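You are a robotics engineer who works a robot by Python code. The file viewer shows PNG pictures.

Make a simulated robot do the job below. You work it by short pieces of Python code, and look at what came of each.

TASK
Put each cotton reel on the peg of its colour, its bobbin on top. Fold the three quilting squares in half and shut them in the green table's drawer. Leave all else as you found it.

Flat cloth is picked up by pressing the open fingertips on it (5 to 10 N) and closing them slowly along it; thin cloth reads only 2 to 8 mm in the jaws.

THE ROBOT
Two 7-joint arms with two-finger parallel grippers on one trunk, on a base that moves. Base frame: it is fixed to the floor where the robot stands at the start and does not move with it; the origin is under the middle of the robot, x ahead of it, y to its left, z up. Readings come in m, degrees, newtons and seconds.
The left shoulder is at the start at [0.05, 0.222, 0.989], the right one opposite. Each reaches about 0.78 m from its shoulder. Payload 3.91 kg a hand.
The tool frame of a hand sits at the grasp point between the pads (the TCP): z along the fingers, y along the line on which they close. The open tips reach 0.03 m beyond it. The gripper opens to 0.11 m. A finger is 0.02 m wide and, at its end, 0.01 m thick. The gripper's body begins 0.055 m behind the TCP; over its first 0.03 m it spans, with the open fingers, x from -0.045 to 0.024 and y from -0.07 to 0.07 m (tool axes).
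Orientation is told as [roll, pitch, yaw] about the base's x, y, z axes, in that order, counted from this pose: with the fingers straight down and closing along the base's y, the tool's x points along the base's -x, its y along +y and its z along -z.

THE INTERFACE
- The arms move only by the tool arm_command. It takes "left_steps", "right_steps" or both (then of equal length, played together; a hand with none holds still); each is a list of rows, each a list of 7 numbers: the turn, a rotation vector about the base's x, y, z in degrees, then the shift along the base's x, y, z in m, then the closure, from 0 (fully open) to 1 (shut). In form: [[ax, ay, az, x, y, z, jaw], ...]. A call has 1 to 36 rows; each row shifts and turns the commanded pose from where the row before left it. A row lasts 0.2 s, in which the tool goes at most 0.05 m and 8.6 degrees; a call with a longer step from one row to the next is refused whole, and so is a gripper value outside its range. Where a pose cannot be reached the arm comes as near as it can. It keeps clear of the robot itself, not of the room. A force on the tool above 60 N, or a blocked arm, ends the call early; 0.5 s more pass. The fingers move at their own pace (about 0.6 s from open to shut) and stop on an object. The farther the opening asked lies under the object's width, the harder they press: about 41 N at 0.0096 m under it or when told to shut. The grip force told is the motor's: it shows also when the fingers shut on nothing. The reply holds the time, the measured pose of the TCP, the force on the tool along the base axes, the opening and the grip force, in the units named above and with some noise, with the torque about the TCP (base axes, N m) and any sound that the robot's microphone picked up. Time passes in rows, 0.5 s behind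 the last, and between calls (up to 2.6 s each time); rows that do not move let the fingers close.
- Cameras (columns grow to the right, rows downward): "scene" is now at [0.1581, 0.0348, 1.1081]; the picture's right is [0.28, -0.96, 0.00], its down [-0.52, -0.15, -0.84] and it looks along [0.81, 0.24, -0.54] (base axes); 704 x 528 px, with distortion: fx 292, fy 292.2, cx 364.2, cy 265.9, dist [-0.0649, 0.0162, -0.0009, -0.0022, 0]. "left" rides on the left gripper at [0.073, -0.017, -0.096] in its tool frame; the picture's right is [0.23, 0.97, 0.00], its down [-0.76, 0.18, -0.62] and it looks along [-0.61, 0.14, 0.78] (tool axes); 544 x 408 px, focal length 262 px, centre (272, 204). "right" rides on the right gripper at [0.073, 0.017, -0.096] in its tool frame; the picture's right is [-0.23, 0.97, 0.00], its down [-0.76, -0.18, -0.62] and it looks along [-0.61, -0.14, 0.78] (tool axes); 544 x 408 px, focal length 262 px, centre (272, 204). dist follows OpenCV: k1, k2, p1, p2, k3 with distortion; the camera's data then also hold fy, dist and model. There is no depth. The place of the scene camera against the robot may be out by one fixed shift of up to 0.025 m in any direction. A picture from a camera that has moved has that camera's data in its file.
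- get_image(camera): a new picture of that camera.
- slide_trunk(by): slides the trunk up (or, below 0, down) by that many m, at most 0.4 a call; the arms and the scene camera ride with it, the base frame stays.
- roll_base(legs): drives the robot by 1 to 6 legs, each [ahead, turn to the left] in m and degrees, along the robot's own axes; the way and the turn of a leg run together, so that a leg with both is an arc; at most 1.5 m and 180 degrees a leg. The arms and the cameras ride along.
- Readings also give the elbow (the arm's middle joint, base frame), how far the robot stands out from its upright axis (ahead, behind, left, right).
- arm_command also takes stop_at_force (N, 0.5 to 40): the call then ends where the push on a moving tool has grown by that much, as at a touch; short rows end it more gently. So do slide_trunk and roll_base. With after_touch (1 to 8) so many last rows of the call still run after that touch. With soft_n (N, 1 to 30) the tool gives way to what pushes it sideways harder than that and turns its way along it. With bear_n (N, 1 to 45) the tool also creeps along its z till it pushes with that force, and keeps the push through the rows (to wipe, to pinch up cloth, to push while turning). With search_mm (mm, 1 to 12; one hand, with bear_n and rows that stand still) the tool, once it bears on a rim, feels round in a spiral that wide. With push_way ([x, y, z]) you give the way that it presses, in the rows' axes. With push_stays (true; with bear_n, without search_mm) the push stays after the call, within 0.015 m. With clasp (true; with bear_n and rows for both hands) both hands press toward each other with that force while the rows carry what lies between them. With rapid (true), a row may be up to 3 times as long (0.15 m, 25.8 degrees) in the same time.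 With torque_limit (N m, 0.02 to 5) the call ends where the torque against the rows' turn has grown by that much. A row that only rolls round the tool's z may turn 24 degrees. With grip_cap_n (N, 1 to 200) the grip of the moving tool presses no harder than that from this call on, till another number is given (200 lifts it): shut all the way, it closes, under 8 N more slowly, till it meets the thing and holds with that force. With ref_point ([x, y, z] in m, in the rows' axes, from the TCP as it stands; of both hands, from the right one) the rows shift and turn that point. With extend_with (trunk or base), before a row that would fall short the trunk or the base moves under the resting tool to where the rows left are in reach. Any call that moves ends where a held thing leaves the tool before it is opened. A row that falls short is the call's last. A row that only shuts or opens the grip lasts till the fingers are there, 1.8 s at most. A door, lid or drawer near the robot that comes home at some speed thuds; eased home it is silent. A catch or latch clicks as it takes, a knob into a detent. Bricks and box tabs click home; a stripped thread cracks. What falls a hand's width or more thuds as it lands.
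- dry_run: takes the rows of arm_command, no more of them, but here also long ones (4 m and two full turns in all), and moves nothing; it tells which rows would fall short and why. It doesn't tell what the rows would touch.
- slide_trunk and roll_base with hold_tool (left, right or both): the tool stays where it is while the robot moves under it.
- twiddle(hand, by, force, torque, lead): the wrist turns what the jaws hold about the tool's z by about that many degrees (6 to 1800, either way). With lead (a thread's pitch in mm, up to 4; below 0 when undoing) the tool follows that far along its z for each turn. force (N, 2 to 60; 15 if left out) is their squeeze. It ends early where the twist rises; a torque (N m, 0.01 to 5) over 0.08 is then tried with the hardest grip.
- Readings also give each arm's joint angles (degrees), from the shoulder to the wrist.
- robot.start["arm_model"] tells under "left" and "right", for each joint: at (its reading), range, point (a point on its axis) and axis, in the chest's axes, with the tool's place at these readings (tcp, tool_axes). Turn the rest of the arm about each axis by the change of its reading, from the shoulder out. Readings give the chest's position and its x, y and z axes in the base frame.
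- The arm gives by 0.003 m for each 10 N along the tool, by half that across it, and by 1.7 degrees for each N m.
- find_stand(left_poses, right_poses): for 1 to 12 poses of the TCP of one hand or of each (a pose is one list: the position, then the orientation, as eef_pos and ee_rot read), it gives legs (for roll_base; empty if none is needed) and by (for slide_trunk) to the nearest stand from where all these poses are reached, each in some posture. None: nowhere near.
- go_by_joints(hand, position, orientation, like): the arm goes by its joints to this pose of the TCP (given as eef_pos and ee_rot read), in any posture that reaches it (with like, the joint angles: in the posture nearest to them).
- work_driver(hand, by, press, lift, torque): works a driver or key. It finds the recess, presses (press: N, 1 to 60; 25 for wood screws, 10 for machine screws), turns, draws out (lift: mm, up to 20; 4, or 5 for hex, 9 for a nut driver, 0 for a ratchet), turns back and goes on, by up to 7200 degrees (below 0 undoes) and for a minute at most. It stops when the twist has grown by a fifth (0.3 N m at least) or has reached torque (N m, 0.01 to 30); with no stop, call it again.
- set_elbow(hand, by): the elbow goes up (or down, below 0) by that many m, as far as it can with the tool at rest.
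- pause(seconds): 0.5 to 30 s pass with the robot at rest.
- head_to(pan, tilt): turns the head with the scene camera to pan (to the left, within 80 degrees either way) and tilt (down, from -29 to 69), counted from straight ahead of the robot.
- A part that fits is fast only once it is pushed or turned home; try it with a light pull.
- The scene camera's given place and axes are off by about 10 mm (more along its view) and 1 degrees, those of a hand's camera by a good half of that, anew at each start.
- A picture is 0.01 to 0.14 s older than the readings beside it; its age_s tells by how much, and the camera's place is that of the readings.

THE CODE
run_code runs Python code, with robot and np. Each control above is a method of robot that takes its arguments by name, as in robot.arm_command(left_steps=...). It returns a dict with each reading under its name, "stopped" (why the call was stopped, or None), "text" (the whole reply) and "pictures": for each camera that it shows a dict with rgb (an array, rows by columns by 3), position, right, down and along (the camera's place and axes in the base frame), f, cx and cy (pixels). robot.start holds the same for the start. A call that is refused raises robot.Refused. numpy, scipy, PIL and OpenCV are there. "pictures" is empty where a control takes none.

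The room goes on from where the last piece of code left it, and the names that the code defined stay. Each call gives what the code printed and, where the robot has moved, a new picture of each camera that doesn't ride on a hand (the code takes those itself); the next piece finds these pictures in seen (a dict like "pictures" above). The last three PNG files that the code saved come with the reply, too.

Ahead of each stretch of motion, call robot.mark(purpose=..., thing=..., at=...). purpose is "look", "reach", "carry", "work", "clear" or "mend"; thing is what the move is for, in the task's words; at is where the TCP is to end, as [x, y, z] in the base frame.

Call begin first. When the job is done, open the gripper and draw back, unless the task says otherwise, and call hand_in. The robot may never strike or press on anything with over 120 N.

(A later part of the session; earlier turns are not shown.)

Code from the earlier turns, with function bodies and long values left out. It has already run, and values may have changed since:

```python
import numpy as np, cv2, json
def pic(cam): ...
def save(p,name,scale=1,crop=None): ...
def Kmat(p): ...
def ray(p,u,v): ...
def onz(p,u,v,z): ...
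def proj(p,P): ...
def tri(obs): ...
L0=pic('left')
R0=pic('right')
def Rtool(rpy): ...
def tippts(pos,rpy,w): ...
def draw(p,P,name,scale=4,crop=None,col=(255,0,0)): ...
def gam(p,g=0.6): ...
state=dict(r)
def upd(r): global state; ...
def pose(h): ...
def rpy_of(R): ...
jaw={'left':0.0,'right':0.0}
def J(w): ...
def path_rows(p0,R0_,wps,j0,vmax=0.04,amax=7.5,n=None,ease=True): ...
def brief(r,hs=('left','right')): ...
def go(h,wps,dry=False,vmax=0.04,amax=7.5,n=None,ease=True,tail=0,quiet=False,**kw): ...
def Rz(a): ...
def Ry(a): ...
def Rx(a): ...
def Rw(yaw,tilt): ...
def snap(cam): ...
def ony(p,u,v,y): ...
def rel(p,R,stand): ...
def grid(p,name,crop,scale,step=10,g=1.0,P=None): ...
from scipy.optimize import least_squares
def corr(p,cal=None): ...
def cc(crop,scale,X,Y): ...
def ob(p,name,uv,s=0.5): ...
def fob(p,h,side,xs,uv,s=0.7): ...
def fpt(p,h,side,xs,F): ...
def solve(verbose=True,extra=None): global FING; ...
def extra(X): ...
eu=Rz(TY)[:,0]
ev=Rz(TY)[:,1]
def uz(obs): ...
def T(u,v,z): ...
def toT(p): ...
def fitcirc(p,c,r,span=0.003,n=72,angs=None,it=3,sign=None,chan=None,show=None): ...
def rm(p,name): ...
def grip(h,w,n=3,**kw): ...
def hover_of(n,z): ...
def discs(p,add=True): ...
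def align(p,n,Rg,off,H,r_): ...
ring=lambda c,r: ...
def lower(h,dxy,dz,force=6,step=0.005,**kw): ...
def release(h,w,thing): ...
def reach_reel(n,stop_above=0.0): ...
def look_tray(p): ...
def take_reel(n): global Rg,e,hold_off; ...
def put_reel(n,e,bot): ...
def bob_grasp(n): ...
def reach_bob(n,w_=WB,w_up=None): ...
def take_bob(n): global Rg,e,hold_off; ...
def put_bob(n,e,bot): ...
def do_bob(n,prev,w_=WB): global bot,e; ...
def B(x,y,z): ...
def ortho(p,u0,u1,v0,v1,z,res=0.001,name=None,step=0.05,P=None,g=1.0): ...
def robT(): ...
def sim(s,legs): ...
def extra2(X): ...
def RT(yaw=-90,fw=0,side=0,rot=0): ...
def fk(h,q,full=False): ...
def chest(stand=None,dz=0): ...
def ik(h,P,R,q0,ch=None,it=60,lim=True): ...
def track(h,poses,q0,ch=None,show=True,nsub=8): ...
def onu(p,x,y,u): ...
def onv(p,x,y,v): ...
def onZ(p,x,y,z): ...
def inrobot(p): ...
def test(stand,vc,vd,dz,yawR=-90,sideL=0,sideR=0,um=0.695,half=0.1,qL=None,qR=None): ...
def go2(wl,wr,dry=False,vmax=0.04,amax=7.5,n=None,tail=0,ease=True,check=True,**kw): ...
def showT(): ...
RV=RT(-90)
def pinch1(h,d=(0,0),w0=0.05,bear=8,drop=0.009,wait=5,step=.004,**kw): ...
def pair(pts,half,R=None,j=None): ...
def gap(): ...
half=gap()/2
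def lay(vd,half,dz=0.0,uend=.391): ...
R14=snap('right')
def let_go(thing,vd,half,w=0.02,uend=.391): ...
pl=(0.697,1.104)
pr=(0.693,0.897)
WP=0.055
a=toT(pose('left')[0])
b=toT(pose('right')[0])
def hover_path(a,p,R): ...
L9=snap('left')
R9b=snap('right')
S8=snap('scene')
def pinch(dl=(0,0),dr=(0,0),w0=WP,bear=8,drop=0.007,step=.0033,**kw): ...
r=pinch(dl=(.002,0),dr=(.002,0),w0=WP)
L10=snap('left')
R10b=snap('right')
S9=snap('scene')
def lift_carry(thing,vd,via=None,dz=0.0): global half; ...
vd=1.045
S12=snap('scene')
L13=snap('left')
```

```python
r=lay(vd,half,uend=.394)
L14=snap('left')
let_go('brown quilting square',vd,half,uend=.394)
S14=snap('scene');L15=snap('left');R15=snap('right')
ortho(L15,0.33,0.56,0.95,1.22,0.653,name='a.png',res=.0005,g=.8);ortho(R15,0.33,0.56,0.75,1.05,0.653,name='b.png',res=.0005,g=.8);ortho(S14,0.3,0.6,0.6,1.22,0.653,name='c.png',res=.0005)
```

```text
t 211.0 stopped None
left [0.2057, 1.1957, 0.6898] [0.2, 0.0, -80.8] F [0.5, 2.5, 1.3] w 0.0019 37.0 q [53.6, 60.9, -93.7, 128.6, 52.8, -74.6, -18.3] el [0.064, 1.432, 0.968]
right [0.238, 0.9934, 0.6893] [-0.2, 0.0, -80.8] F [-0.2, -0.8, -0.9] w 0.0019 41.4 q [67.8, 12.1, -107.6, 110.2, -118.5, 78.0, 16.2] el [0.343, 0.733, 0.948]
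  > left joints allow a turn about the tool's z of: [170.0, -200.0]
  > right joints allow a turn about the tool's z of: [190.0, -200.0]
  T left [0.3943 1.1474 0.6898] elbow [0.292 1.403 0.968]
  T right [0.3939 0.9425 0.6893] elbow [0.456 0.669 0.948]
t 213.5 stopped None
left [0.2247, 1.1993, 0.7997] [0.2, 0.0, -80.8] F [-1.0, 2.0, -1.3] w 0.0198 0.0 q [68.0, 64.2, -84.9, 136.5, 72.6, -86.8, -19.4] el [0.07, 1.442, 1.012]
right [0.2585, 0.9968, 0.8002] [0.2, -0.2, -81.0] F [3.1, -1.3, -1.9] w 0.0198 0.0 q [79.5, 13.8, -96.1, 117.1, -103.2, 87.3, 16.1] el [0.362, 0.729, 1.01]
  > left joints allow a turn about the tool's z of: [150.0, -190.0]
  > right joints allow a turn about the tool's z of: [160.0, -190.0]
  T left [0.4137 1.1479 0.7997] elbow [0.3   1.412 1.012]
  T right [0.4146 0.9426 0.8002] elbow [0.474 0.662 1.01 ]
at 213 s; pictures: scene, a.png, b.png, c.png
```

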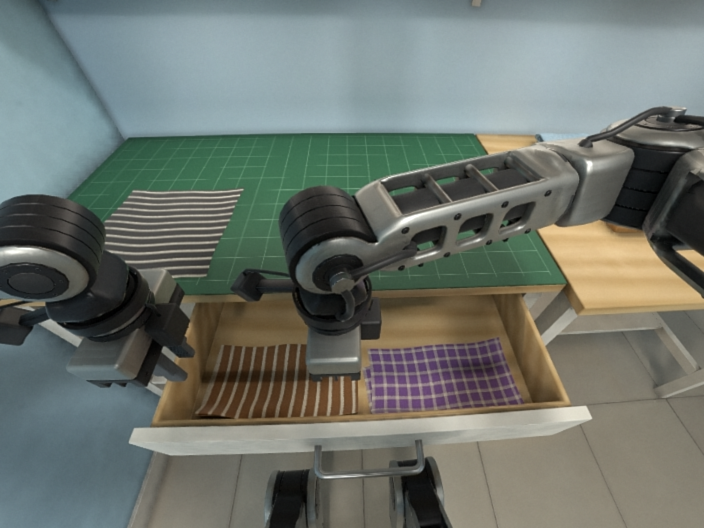

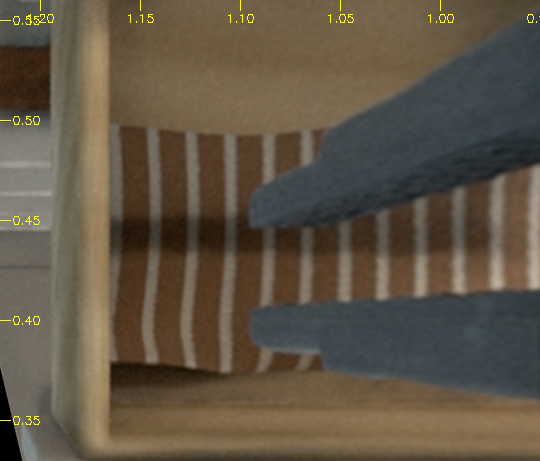

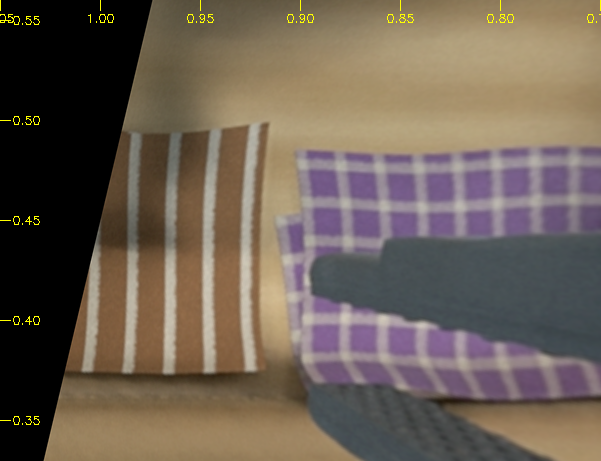

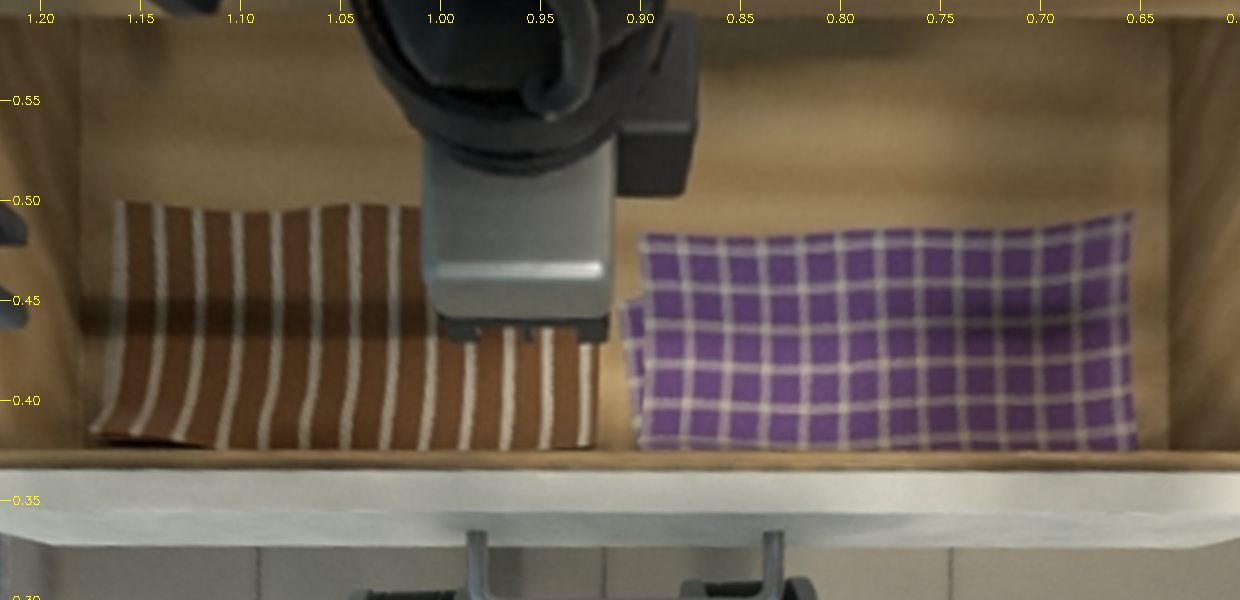

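```python
def intool(p,h,x,y,z):
    s=p['state'];P=np.array(s[h+'_eef_pos']);R=Rtool(s[h+'_ee_rot']);o,w=ray(corr(p),x,y);o=R.T@(o-P);w=R.T@w
    return o+w*(z-o[2])/w[2]
print('rail corners',intool(L0,'left',62,232.5,-.055),intool(L0,'left',445,286.5,-.055),intool(R0,'right',507,243,-.055))
print('table edge',onZ(R14,0,0,.76) if False else '',onZ(S14,450,290,.7605))
N=np.array([.437,.9065]);F=np.array([.479,.897]);dirn=(F-N)/np.linalg.norm(F-N);rot=np.degrees(np.arctan2(dirn[1],dirn[0]));w0=np.linalg.norm(F-N)-.009
RF=RT(-90,0,18,rot);mid=(N+F)/2
tcpF=T(*mid,.6535)-RF@np.array([-.0095,0,.0295]);print(rot,w0,toT(tcpF))
for y in(-.055,.055):
    for x in(-.024,.024):
        for z in(-.055,-.085): print(toT(tcpF+T(*(dirn*.0105),0)+RF@np.array([x,y,z])).round(3),end=' ')
wF=[(tcpF+[0,0,.07]-eu*.006,RF,J(w0)),(tcpF+[0,0,.03],None,None),(tcpF+[0,0,.010],None,None)]
go('right',wF,dry=True)
```

```text
rail corners [ 0.0193 -0.056  -0.055 ] [ 0.0212  0.0567 -0.055 ] [ 0.0193  0.0569 -0.055 ]
table edge  [0.5294 0.7664 0.7605]
-12.745289473132798 0.0340610032395902 [0.458  0.9017 0.6845]
[0.406 0.873 0.729] [0.404 0.864 0.758] [0.416 0.917 0.744] [0.414 0.908 0.773] [0.513 0.848 0.729] [0.511 0.839 0.758] [0.523 0.893 0.744] [0.521 0.884 0.773] 6 every row is in reach
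at 213 s; pictures: scene
```

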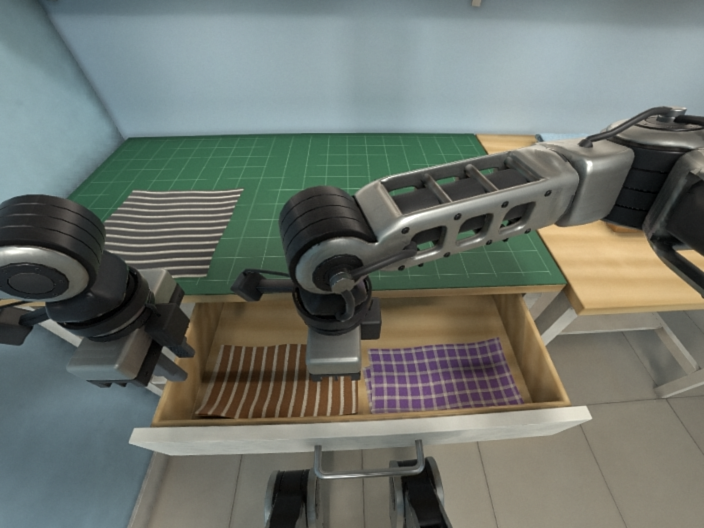

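```python
robot.mark(purpose="mend",thing="purple quilting square's skewed corner",at=[float(x) for x in tcpF])
go('right',wF,vmax=.025,tail=1);showT()
p=snap('right');P,R=pose('right');w=state['right_gripper_width']
E=[P+R@np.array([-.0095,s*(w/2+d),.0295]) for s in(-1,1) for d in(0,.009)]
print([toT(e).round(4) for e in E])
ortho(p,0.36,0.52,0.84,0.98,0.654,name='a.png',res=.0002,g=.7,step=.01,P=[toT(e)[:2] for e in E]);save(gam(p,.7),'b.png',2)
```

```text
t 215.3 stopped None
right [0.3081, 0.9634, 0.6939] [-0.1, 18.0, -93.4] F [2.6, -2.7, 0.8] w 0.0339 0.0 q [63.2, 33.1, -100.0, 114.0, -124.8, 60.2, 12.0] el [0.323, 0.625, 0.945]
  > right joints allow a turn about the tool's z of: [210.0, -220.0]
  T left [0.4137 1.1478 0.7997] elbow [0.3   1.412 1.012]
  T right [0.4583 0.9017 0.6939] elbow [0.419 0.565 0.945]
[array([0.4417, 0.9055, 0.6629]), array([0.4329, 0.9074, 0.663 ]), array([0.4748, 0.8981, 0.6629]), array([0.4835, 0.8961, 0.6629])]
at 215 s; pictures: scene, a.png, b.png
```

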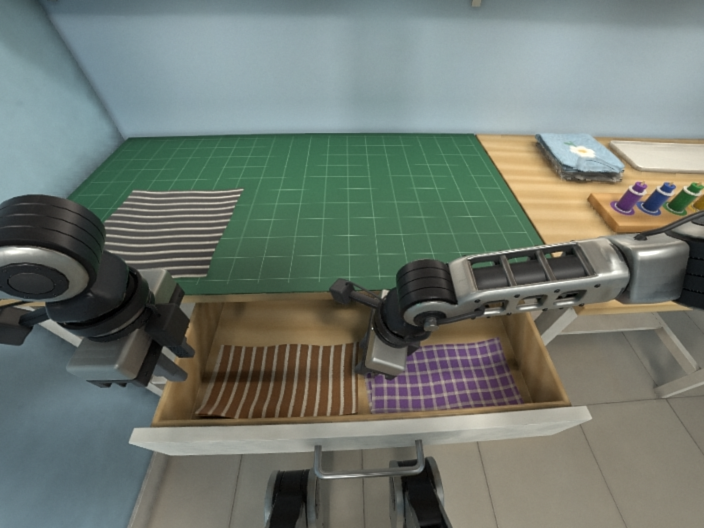

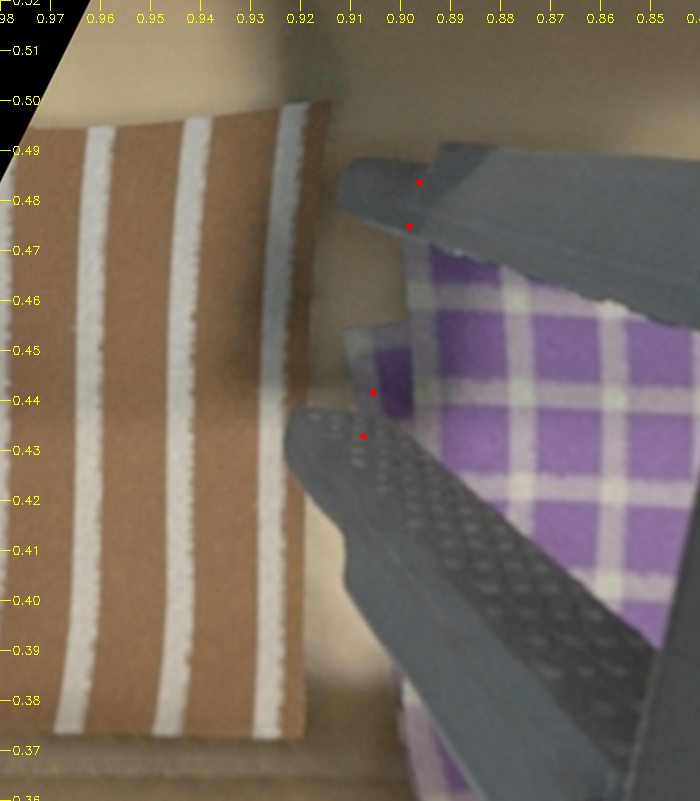

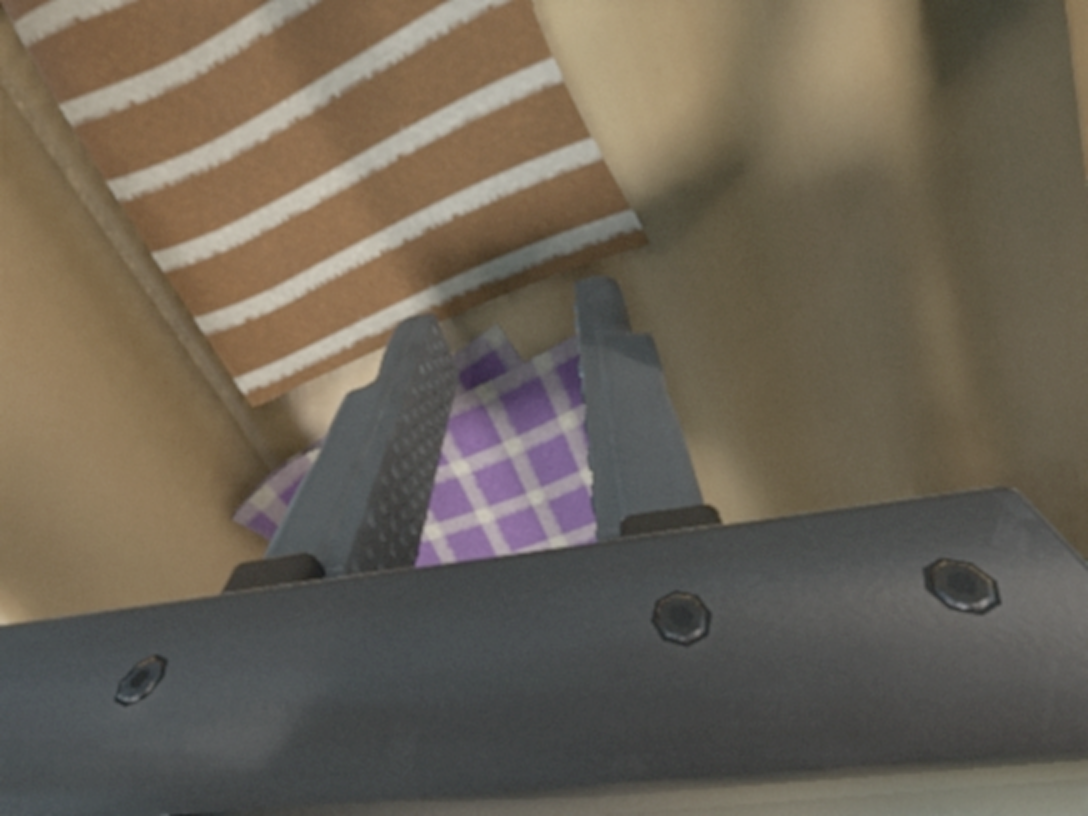

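```python
w=0.034
rows=[[0,0,0,*map(float,T(.0005,-.0035,-.003)),J(w)],[0,0,0,0,0,-.003,J(w)]]+[[0]*6+[J(w)]]*4
for k in range(6):
    w-=.0034;rows.append([0,0,0,*map(float,T(dirn[0]*.0013,dirn[1]*.0005,0)),J(w)])
rows+=[[0,0,0,*map(float,T(.0001,0,0)),J(w)]]*2
r=upd(robot.arm_command(right_steps=rows,bear_n=5,push_way=[0,0,-1]));jaw['right']=J(w);brief(r,('right',));showT()
p=snap('right');P,R=pose('right');w=state['right_gripper_width']
E=[P+R@np.array([-.0095,s*(w/2+d),.0295]) for s in(-1,1) for d in(0,.009)]
print([toT(e).round(4) for e in E])
ortho(p,0.36,0.52,0.84,0.98,0.654,name='a.png',res=.0002,g=.7,step=.01,P=[toT(e)[:2] for e in E]);save(gam(p,.7),'b.png',2)
```

```text
t 218.5 stopped None
right [0.3164, 0.961, 0.6774] [-0.3, 18.3, -93.4] F [0.8, -3.8, 8.2] w 0.0134 0.0 q [61.8, 33.1, -100.4, 110.5, -124.8, 57.5, 9.1] el [0.32, 0.625, 0.939]
  > right joints allow a turn about the tool's z of: [210.0, -220.0]
  T left [0.4134 1.1477 0.7999] elbow [0.3   1.412 1.012]
  T right [0.4661 0.898  0.6774] elbow [0.416 0.566 0.939]
[array([0.4594, 0.8997, 0.6464]), array([0.4506, 0.9017, 0.6465]), array([0.4725, 0.8968, 0.6464]), array([0.4813, 0.8949, 0.6463])]
at 219 s; pictures: scene, a.png, b.png
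```

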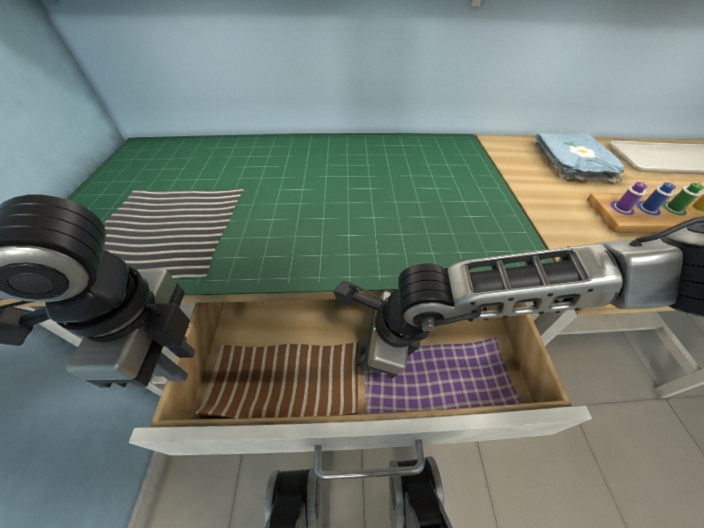

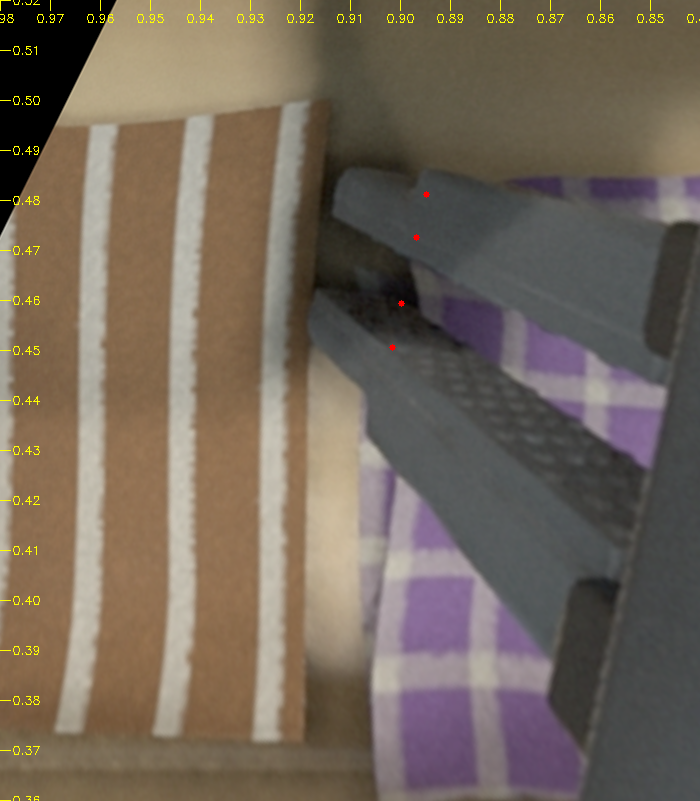

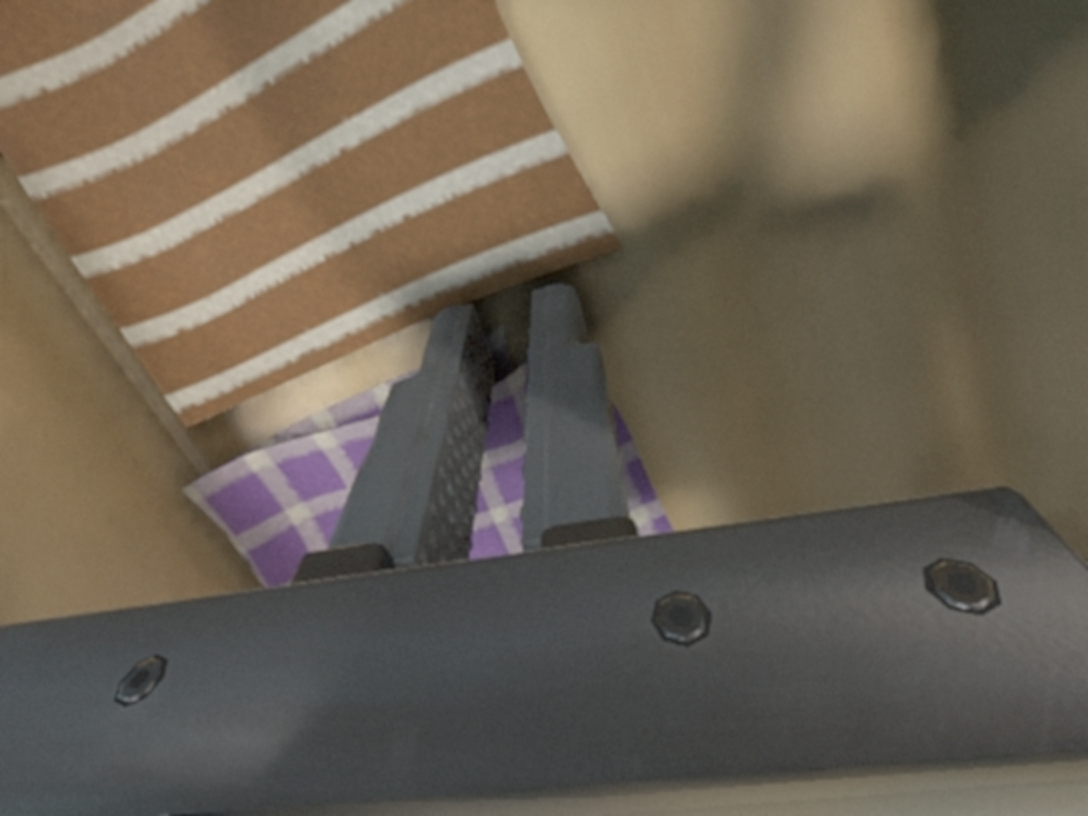

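```python
robot.mark(purpose="clear",thing="purple quilting square",at=[float(x) for x in T(.60,.725,.85)])
a=toT(pose('left')[0]);b=toT(pose('right')[0])
go('right',[(T(b[0]-.002,b[1],.70),None,None),(T(b[0]-.015,b[1]-.005,.76),None,None)],vmax=.025)
Rchk=snap('right')
RVd=RT(-90,0,0,-6)
go2([(T(.45,1.13,.83),None,None),(T(.54,1.04,.85),None,None),(T(.62,.94,.85),RVd,J(WP))],[(T(.46,.86,.82),None,None),(T(.54,.78,.85),RVd,None),(T(.61,.725,.85),RVd,J(WP))])
print(state['stands out'])
S15=snap('scene');ortho(S15,0.3,0.6,0.6,1.22,0.649,name='c.png',res=.0005);ortho(Rchk,0.34,0.52,0.80,0.98,0.649,name='a.png',res=.00025,g=.7,step=.01)
```

```text
t 220.0 stopped None
right [0.303, 0.9527, 0.7575] [-0.3, 18.2, -93.4] F [2.1, -1.6, -0.4] w 0.0134 0.0 q [68.7, 37.1, -95.1, 123.3, -118.1, 66.9, 13.5] el [0.328, 0.608, 0.973]
  > right joints allow a turn about the tool's z of: [210.0, -220.0]
t 222.2 stopped None
left [0.4614, 1.0266, 0.8504] [-0.2, 0.1, -86.9] F [-1.1, 1.5, 1.6] w 0.0547 0.0 q [81.7, 8.4, -82.2, 72.1, 80.2, -93.9, -35.0] el [0.269, 1.241, 1.025]
right [0.486, 0.813, 0.8496] [0.0, -0.1, -86.7] F [2.7, 0.2, -0.2] w 0.0554 0.1 q [86.3, 45.3, -89.8, 94.5, -92.9, 87.9, -33.0] el [0.326, 0.574, 1.052]
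  > left joints allow a turn about the tool's z of: [130.0, -210.0]
  > right joints allow a turn about the tool's z of: [200.0, -140.0]
  T left [0.6197 0.9396 0.8504] elbow [0.464 1.182 1.025]
  T right [0.6098 0.7248 0.8496] elbow [0.414 0.514 1.052]
[0.55, 0.29, 0.31, 0.48]
at 222 s; pictures: scene, c.png, a.png
```

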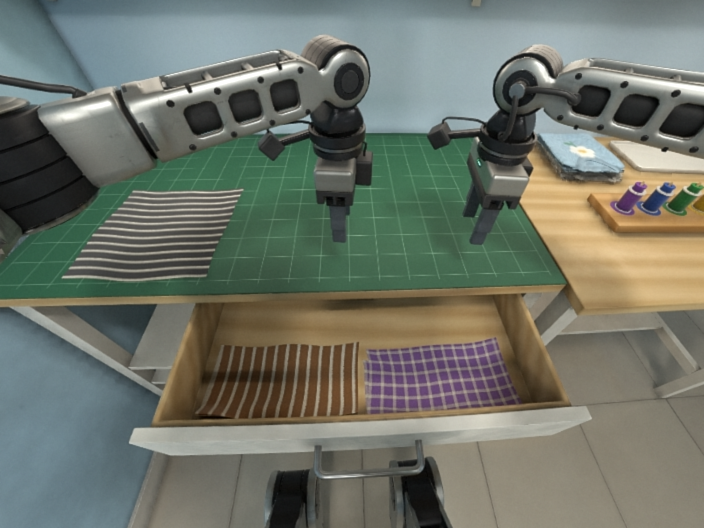

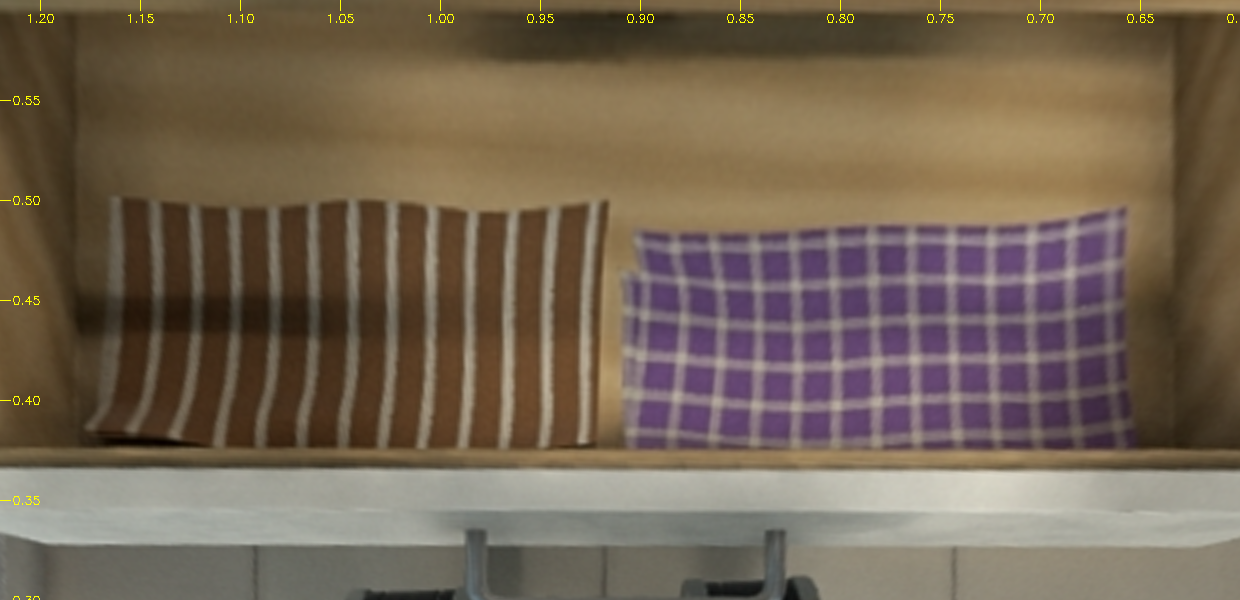

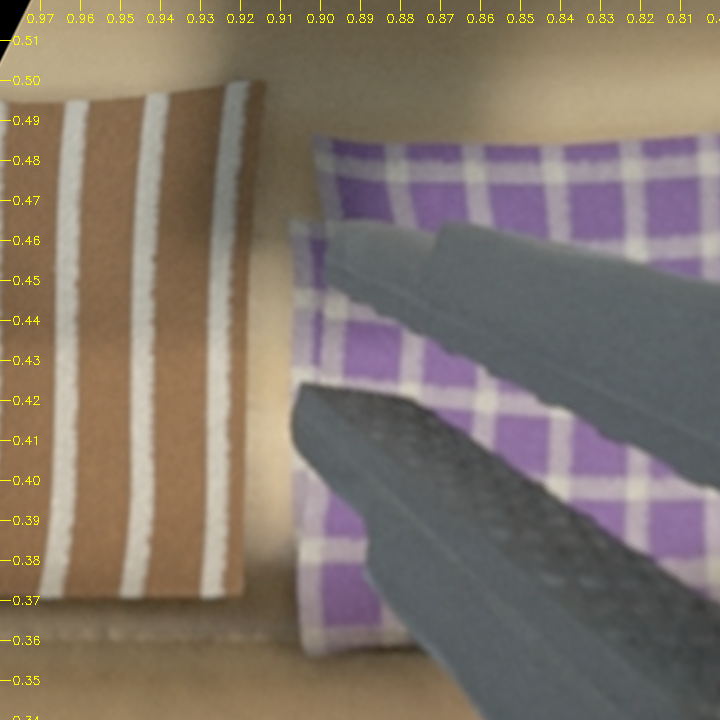

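```python
from scipy.optimize import fsolve
def simf(s,legs,trace=False):
    u,v,h=s;tr=[]
    for d,a in legs:
        for k in range(40):
            h+=a/80;u+=d/40*np.cos(np.radians(h));v+=d/40*np.sin(np.radians(h));h+=a/80;tr.append((u,v,h))
    return np.array(tr) if trace else np.array([u,v,h])
def last_legs(s,goal):
    x=fsolve(lambda x:(simf(s,[[0,x[0]],[x[1],x[2]]])-goal)*[1,1,.01],[50,.28,-20]);return [[0,float(x[0])],[float(x[1]),float(x[2])]]
s=robT();goal=np.array([.122,1.10,8.])
l1=[-0.29,-36];legs=[l1]+last_legs(simf(s,[l1]),goal);print(s,legs)
def rf(P):
    d=toT(np.array(P))[:2]-s[:2];return Rz(-s[2])[:2,:2]@d
pts={'elbowL':(rf(state['left_elbow']),.06),'handL':(rf(state['left_eef_pos']),.11),'thighL':(np.array([.133,.16]),0),'thighR':(np.array([.133,-.16]),0),'rear':(np.array([-.29,.2]),0),'shoulder':(np.array([.05,.26]),.07)}
tr=simf(s,legs,True)
for k,(p,r_) in pts.items():
    W=np.array([t[:2]+Rz(t[2])[:2,:2]@p for t in tr]);print(k,'max v %.3f max u %.3f min u %.3f'%(W[:,1].max()+r_,W[:,0].max()+r_,W[:,0].min()-r_))
```

```text
[0.1272 0.925  1.7762] [[-0.29, -36], [0, 65.29731230119084], [0.2870336797536984, -23.073554274041918]]
elbowL max v 1.473 max u 0.521 min u -0.039
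handL max v 1.368 max u 0.723 min u 0.150
thighL max v 1.277 max u 0.251 min u -0.115
thighR max v 0.963 max u 0.276 min u -0.127
rear max v 1.333 max u -0.173 min u -0.498
shoulder max v 1.434 max u 0.236 min u -0.308
at 222 s; pictures: none, as the robot has not moved
```

```python
l1=[-0.21,-44];legs=[l1]+last_legs(simf(s,[l1]),goal);print(legs)
tr=simf(s,legs,True);ok=True
for k,(p,r_) in pts.items():
    W=np.array([t[:2]+Rz(t[2])[:2,:2]@p for t in tr]);print(k,'max v %.3f max u %.3f min u %.3f'%(W[:,1].max()+r_,W[:,0].max()+r_,W[:,0].min()-r_))
    if W[:,1].max()+r_>1.51 or (k.startswith('thigh') and W[:,0].max()>.28) or W[:,0].min()-r_<-.43: ok=False
print(ok)
if ok:
    robot.mark(purpose="reach",thing="grey quilting square",at=[float(x) for x in T(.697,1.393,.791)])
    r=upd(robot.roll_base(legs=legs[:2]));brief(r,());s2=robT();print(s2,simf(s,legs[:2]))
    x=least_squares(lambda x:(simf(s2,[[x[0],x[1]]])-goal)*[3,1,.003],legs[2]).x;print(x,simf(s2,[list(x)]))
```

```text
[[-0.21, -44], [0, 92.47476088663642], [0.21903796627322336, -42.25100285948771]]
elbowL max v 1.509 max u 0.524 min u -0.094
handL max v 1.484 max u 0.725 min u 0.141
thighL max v 1.282 max u 0.253 min u -0.103
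thighR max v 0.997 max u 0.276 min u -0.074
rear max v 1.339 max u -0.145 min u -0.417
shoulder max v 1.434 max u 0.239 min u -0.303
True
t 228.6 stopped None
[-0.065   0.9948 50.9913] [-0.065   0.9958 50.251 ]
[  0.2199 -43.0814] [0.122  1.1004 7.9099]
at 229 s; pictures: scene
```

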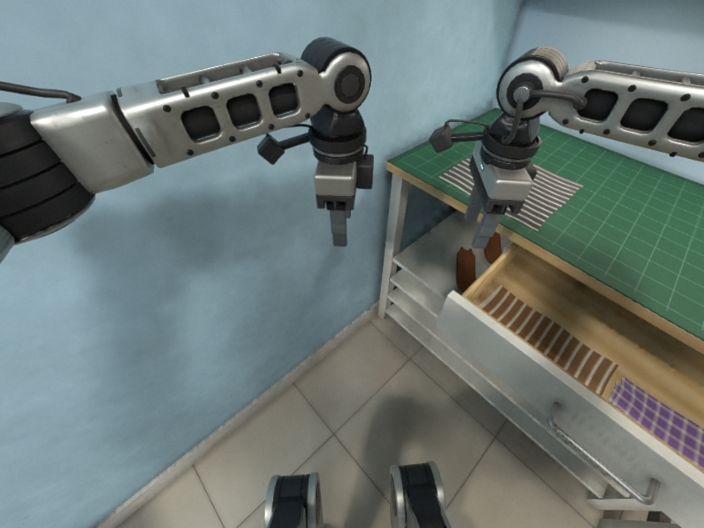

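```python
Sx=snap('scene');print('baseboard',onZ(Sx,195,465,0),onZ(Sx,293,383,0),onZ(Sx,190,450,.09),onZ(Sx,290,371,.09))
r=upd(robot.roll_base(legs=[[float(x[0])-.002,float(x[1])]]));brief(r,());print(robT(),r['stands out']);showT()
S16=snap('scene');ortho(S16,0.25,0.9,0.6,1.56,0.7615,name='a.png');print('panel',state['chest position'])
```

```text
baseboard [-0.2985  1.5372  0.    ] [0.0993 1.5422 0.    ] [-0.2676  1.5517  0.09  ] [0.1103 1.5504 0.09  ]
t 231.2 stopped None
[0.1214 1.1004 8.1857] [0.55, 0.29, 0.31, 0.48]
  T left [0.6092 1.1706 0.8502] elbow [0.426 1.394 1.025]
  T right [0.6231 0.955  0.8495] elbow [0.451 0.723 1.051]
panel [-0.0562, 1.1056, 1.0657]
at 231 s; pictures: scene, a.png
```

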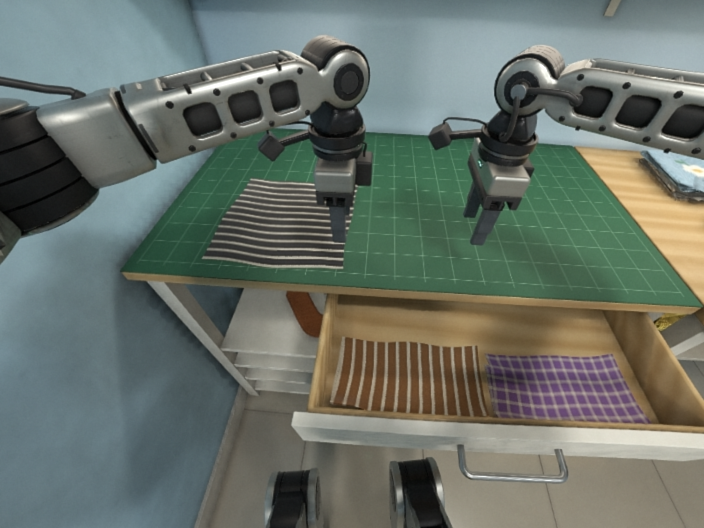

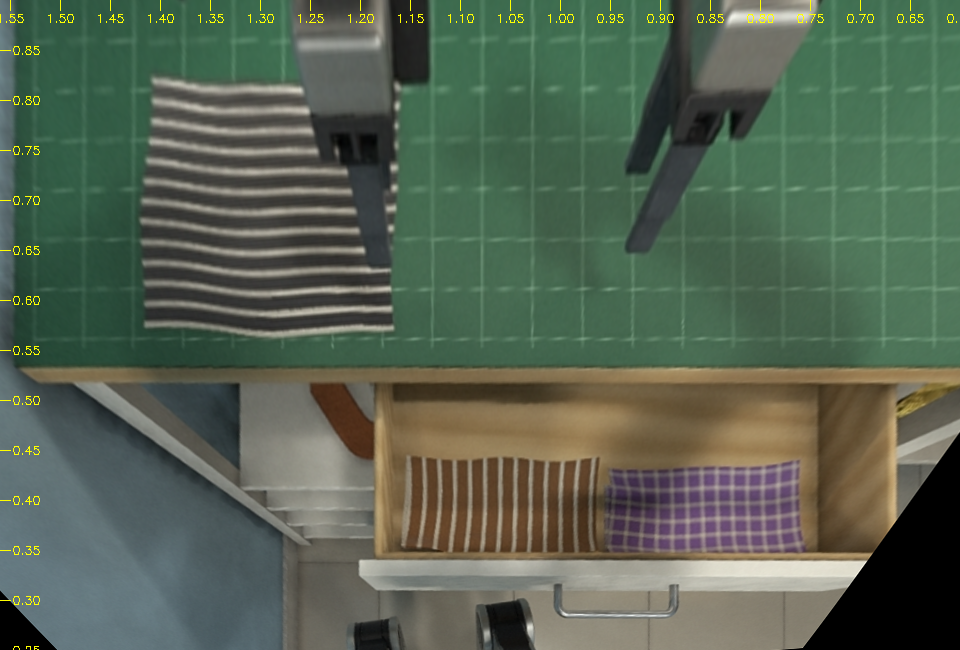

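```python
pl=(0.6985,1.396);pr=(0.694,1.188)
wl=[(T(.665,1.24,.845),RV,None),(T(.692,1.34,.835),None,None),(T(*pl,.818),None,None),(T(*pl,.803),None,None)]
wr=[(T(.665,1.03,.845),RV,None),(T(.688,1.132,.835),None,None),(T(*pr,.818),None,None),(T(*pr,.803),None,None)]
restL=[(T(*pl,.789),RV),(T(.70,1.394,.85),RV),(T(.695,1.37,.895),RV),(T(.685,1.31,.92),RV),(T(.64,1.2,.922),RV),(T(.55,1.15,.922),RV),(T(.512,1.145,.895),RV),(T(.512,1.145,.80),RV),(T(.395,1.145,.695),RV)]
track('left',[(p,RV) for p,_,_ in wl]+restL,state['left_joint angles'])
track('right',[(p,RV) for p,_,_ in wr]+[(p-ev*.208,R) for p,R in restL],state['right_joint angles'])
a=path_rows(*pose('left'),wl+[(p,None,None) for p,R in restL],jaw['left'],n=34,vmax=.05);b=path_rows(*pose('right'),wr+[(p-ev*.208,None,None) for p,R in restL],jaw['right'],n=34,vmax=.05)
print(robot.dry_run(left_steps=a,right_steps=b)['text'])
```

```text
[0.665 1.24  0.845] [ 83.  10. -82.  57.  80. -92. -52.] err 0.0002 elbow [0.43 1.4  1.03]
   [0.692 1.34  0.835] [ 83.  16. -82.  46.  80. -90. -68.] err 0.0002 elbow [0.42 1.43 1.03]
   [0.698 1.396 0.818] [ 81.  17. -82.  38.  80. -87. -78.] err 0.0001 elbow [0.41 1.44 1.03]
   [0.698 1.396 0.803] [ 80.  17. -82.  37.  80. -86. -78.] err 0.0000 elbow [0.41 1.43 1.02]
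   [0.698 1.396 0.789] [ 79.  16. -82.  35.  80. -84. -79.] err 0.0000 elbow [0.41 1.43 1.01]
   [0.7   1.394 0.85 ] [ 84.  18. -81.  39.  81. -90. -77.] err 0.0000 elbow [0.41 1.44 1.04]
   [0.695 1.37  0.895] [ 88.  18. -80.  44.  82. -95. -72.] err 0.0001 elbow [0.42 1.44 1.06]
   [0.685 1.31  0.92 ] [ 90.  14. -79.  50.  83. -98. -63.] err 0.0001 elbow [0.42 1.42 1.07]
   [0.64  1.2   0.922] [  89.    8.  -79.   64.   84. -100.  -43.] err 0.0000 elbow [0.43 1.39 1.07]
   [0.55  1.15  0.922] [  87.   11.  -78.   88.   87. -101.  -22.] err 0.0000 elbow [0.43 1.41 1.06]
   [0.512 1.145 0.895] [  84.   13.  -80.   98.   85. -100.  -14.] err 0.0001 elbow [0.42 1.42 1.04]
   [0.512 1.145 0.8  ] [ 75.  13. -87.  96.  76. -91. -16.] err 0.0002 elbow [0.41 1.42 0.99]
   [0.395 1.145 0.695] [  62.   17. -100.  112.   58.  -84.    1.] err 0.0000 elbow [0.38 1.43 0.93]
   [0.665 1.03  0.845] [ 86.  29. -90.  76. -93.  88. -34.] err 0.0000 elbow [0.49 0.8  1.05]
   [0.688 1.132 0.835] [ 85.   7. -90.  51. -93.  87. -37.] err 0.0000 elbow [0.5  0.91 1.04]
   [0.694 1.188 0.818] [ 84. -10. -90.  27. -94.  85. -45.] err 0.0002 elbow [0.48 1.   1.03]
   [0.694 1.188 0.803] [ 82. -11. -91.  25. -94.  83. -46.] err 0.0000 elbow [0.47 1.   1.03]
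   [0.698 1.188 0.789] [ 81. -16. -91.  14. -94.  82. -52.] err 0.0002 elbow [0.46 1.03 1.02]
   [0.7   1.186 0.85 ] [ 87. -11. -89.  25. -92.  88. -47.] err 0.0001 elbow [0.48 1.   1.05]
   [0.695 1.162 0.895] [ 91.  -1. -88.  40. -91.  92. -41.] err 0.0001 elbow [0.49 0.96 1.07]
   [0.685 1.102 0.92 ] [ 93.  13. -86.  59. -90.  95. -36.] err 0.0002 elbow [0.5  0.88 1.08]
   [0.64  0.992 0.922] [ 93.  37. -85.  87. -88.  96. -32.] err 0.0000 elbow [0.47 0.76 1.08]
   [0.55  0.942 0.922] [ 93.  55. -84. 113. -85.  97. -23.] err 0.0002 elbow [0.42 0.69 1.08]
   [0.512 0.937 0.895] [ 90.  59. -85. 123. -88.  94. -18.] err 0.0001 elbow [0.41 0.67 1.07]
   [0.512 0.937 0.8  ] [  79.   58.  -93.  121. -101.   83.  -18.] err 0.0000 elbow [0.41 0.67 1.03]
   [0.395 0.937 0.695] [  61.   59. -105.  133. -130.   73.    0.] err 0.0000 elbow [0.38 0.66 0.98]
every row is in reach
at 231 s; pictures: scene
```

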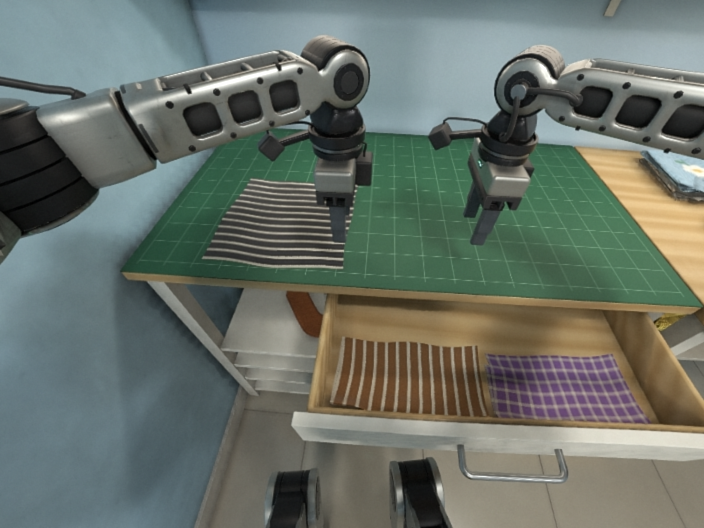

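```python
RVr=RT(-90,0,2.5)
prT=(pr[0],pr[1]-.0013)
wr=[(T(.665,1.03,.845),RV,None),(T(.688,1.132,.835),RVr,None),(T(*prT,.818),None,None),(T(*prT,.803),None,None)]
go2(wl,wr,tail=1,vmax=.033)
L9=snap('left');R9b=snap('right')
ortho(L9,0.53,0.87,1.27,1.5,0.7615,name='a.png',P=[pl,pr],res=.0005);ortho(R9b,0.53,0.87,1.11,1.29,0.7615,name='b.png',P=[pl,pr],res=.0005)
```

```text
t 233.7 stopped None
left [0.4665, 1.4894, 0.8036] [0.1, 0.1, -80.5] F [-0.3, 1.4, -0.7] w 0.0547 0.0 q [79.8, 16.9, -80.9, 37.2, 79.2, -85.9, -77.9] el [0.179, 1.483, 1.018]
right [0.4952, 1.282, 0.8024] [0.1, 2.4, -80.9] F [1.0, -1.6, 0.9] w 0.0554 0.0 q [81.9, -7.2, -89.5, 30.6, -93.9, 82.1, -43.8] el [0.317, 1.05, 1.025]
  > left joints allow a turn about the tool's z of: [90.0, -250.0]
  > right joints allow a turn about the tool's z of: [210.0, -120.0]
  T left [0.6988 1.3956 0.8036] elbow [0.414 1.435 1.018]
  T right [0.6939 1.1863 0.8024] elbow [0.481 0.986 1.025]
at 234 s; pictures: scene, a.png, b.png
```

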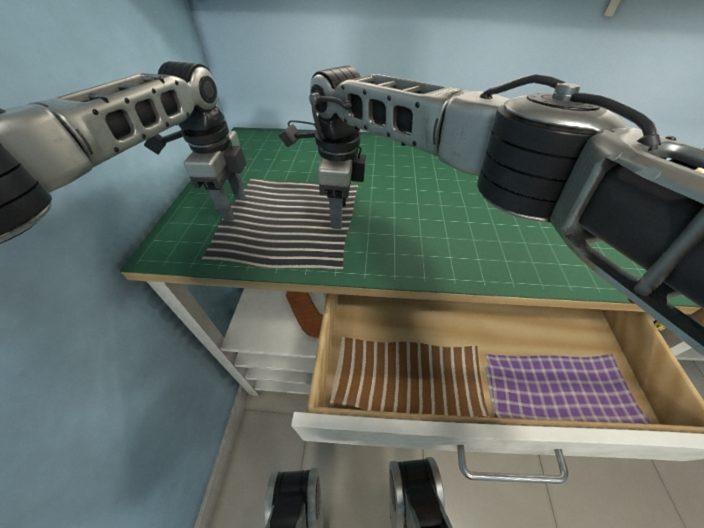

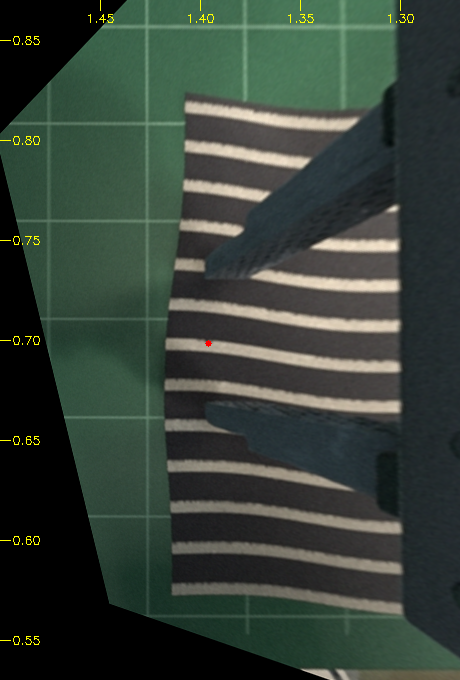

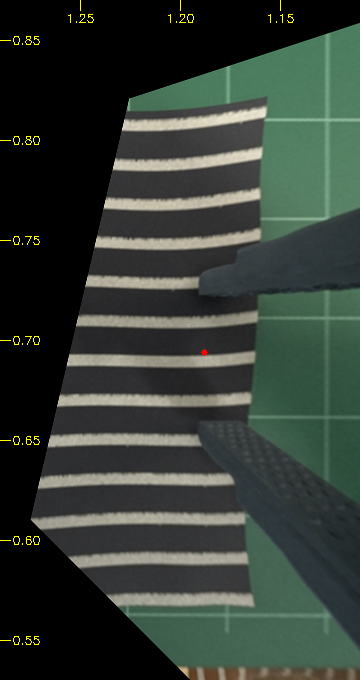

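```python
robot.mark(purpose="work",thing="grey quilting square",at=[float(x) for x in T(*pl,.791)])
r=pinch(dl=(0,0),dr=(0,-.001),w0=WP,push_way=[0,0,-1])
L10=snap('left');R10b=snap('right');S9=snap('scene')
ortho(L10,0.53,0.87,1.27,1.5,0.7615,name='a.png',P=[pl,pr],res=.0005);ortho(R10b,0.53,0.87,1.11,1.29,0.7615,name='b.png',P=[pl,pr],res=.0005);grid(S9,'c.png',(190,165,370,285),6,step=20)
```

```text
t 240.5 stopped None
left [0.466, 1.489, 0.7911] [0.4, -0.1, -80.6] F [-0.6, 0.4, 8.3] w 0.0019 40.7 q [78.4, 16.3, -80.3, 36.0, 78.3, -84.4, -78.7] el [0.179, 1.48, 1.011]
right [0.4955, 1.2816, 0.7914] [0.2, 2.7, -80.8] F [1.1, -0.9, 7.1] w 0.0019 41.4 q [80.7, -8.0, -89.7, 28.7, -94.0, 80.7, -45.1] el [0.315, 1.053, 1.019]
  > left joints allow a turn about the tool's z of: [90.0, -250.0]
  > right joints allow a turn about the tool's z of: [210.0, -120.0]
  T left [0.6982 1.3953 0.7911] elbow [0.413 1.432 1.011]
  T right [0.6941 1.1858 0.7914] elbow [0.479 0.989 1.019]
at 241 s; pictures: scene, a.png, b.png, c.png
```

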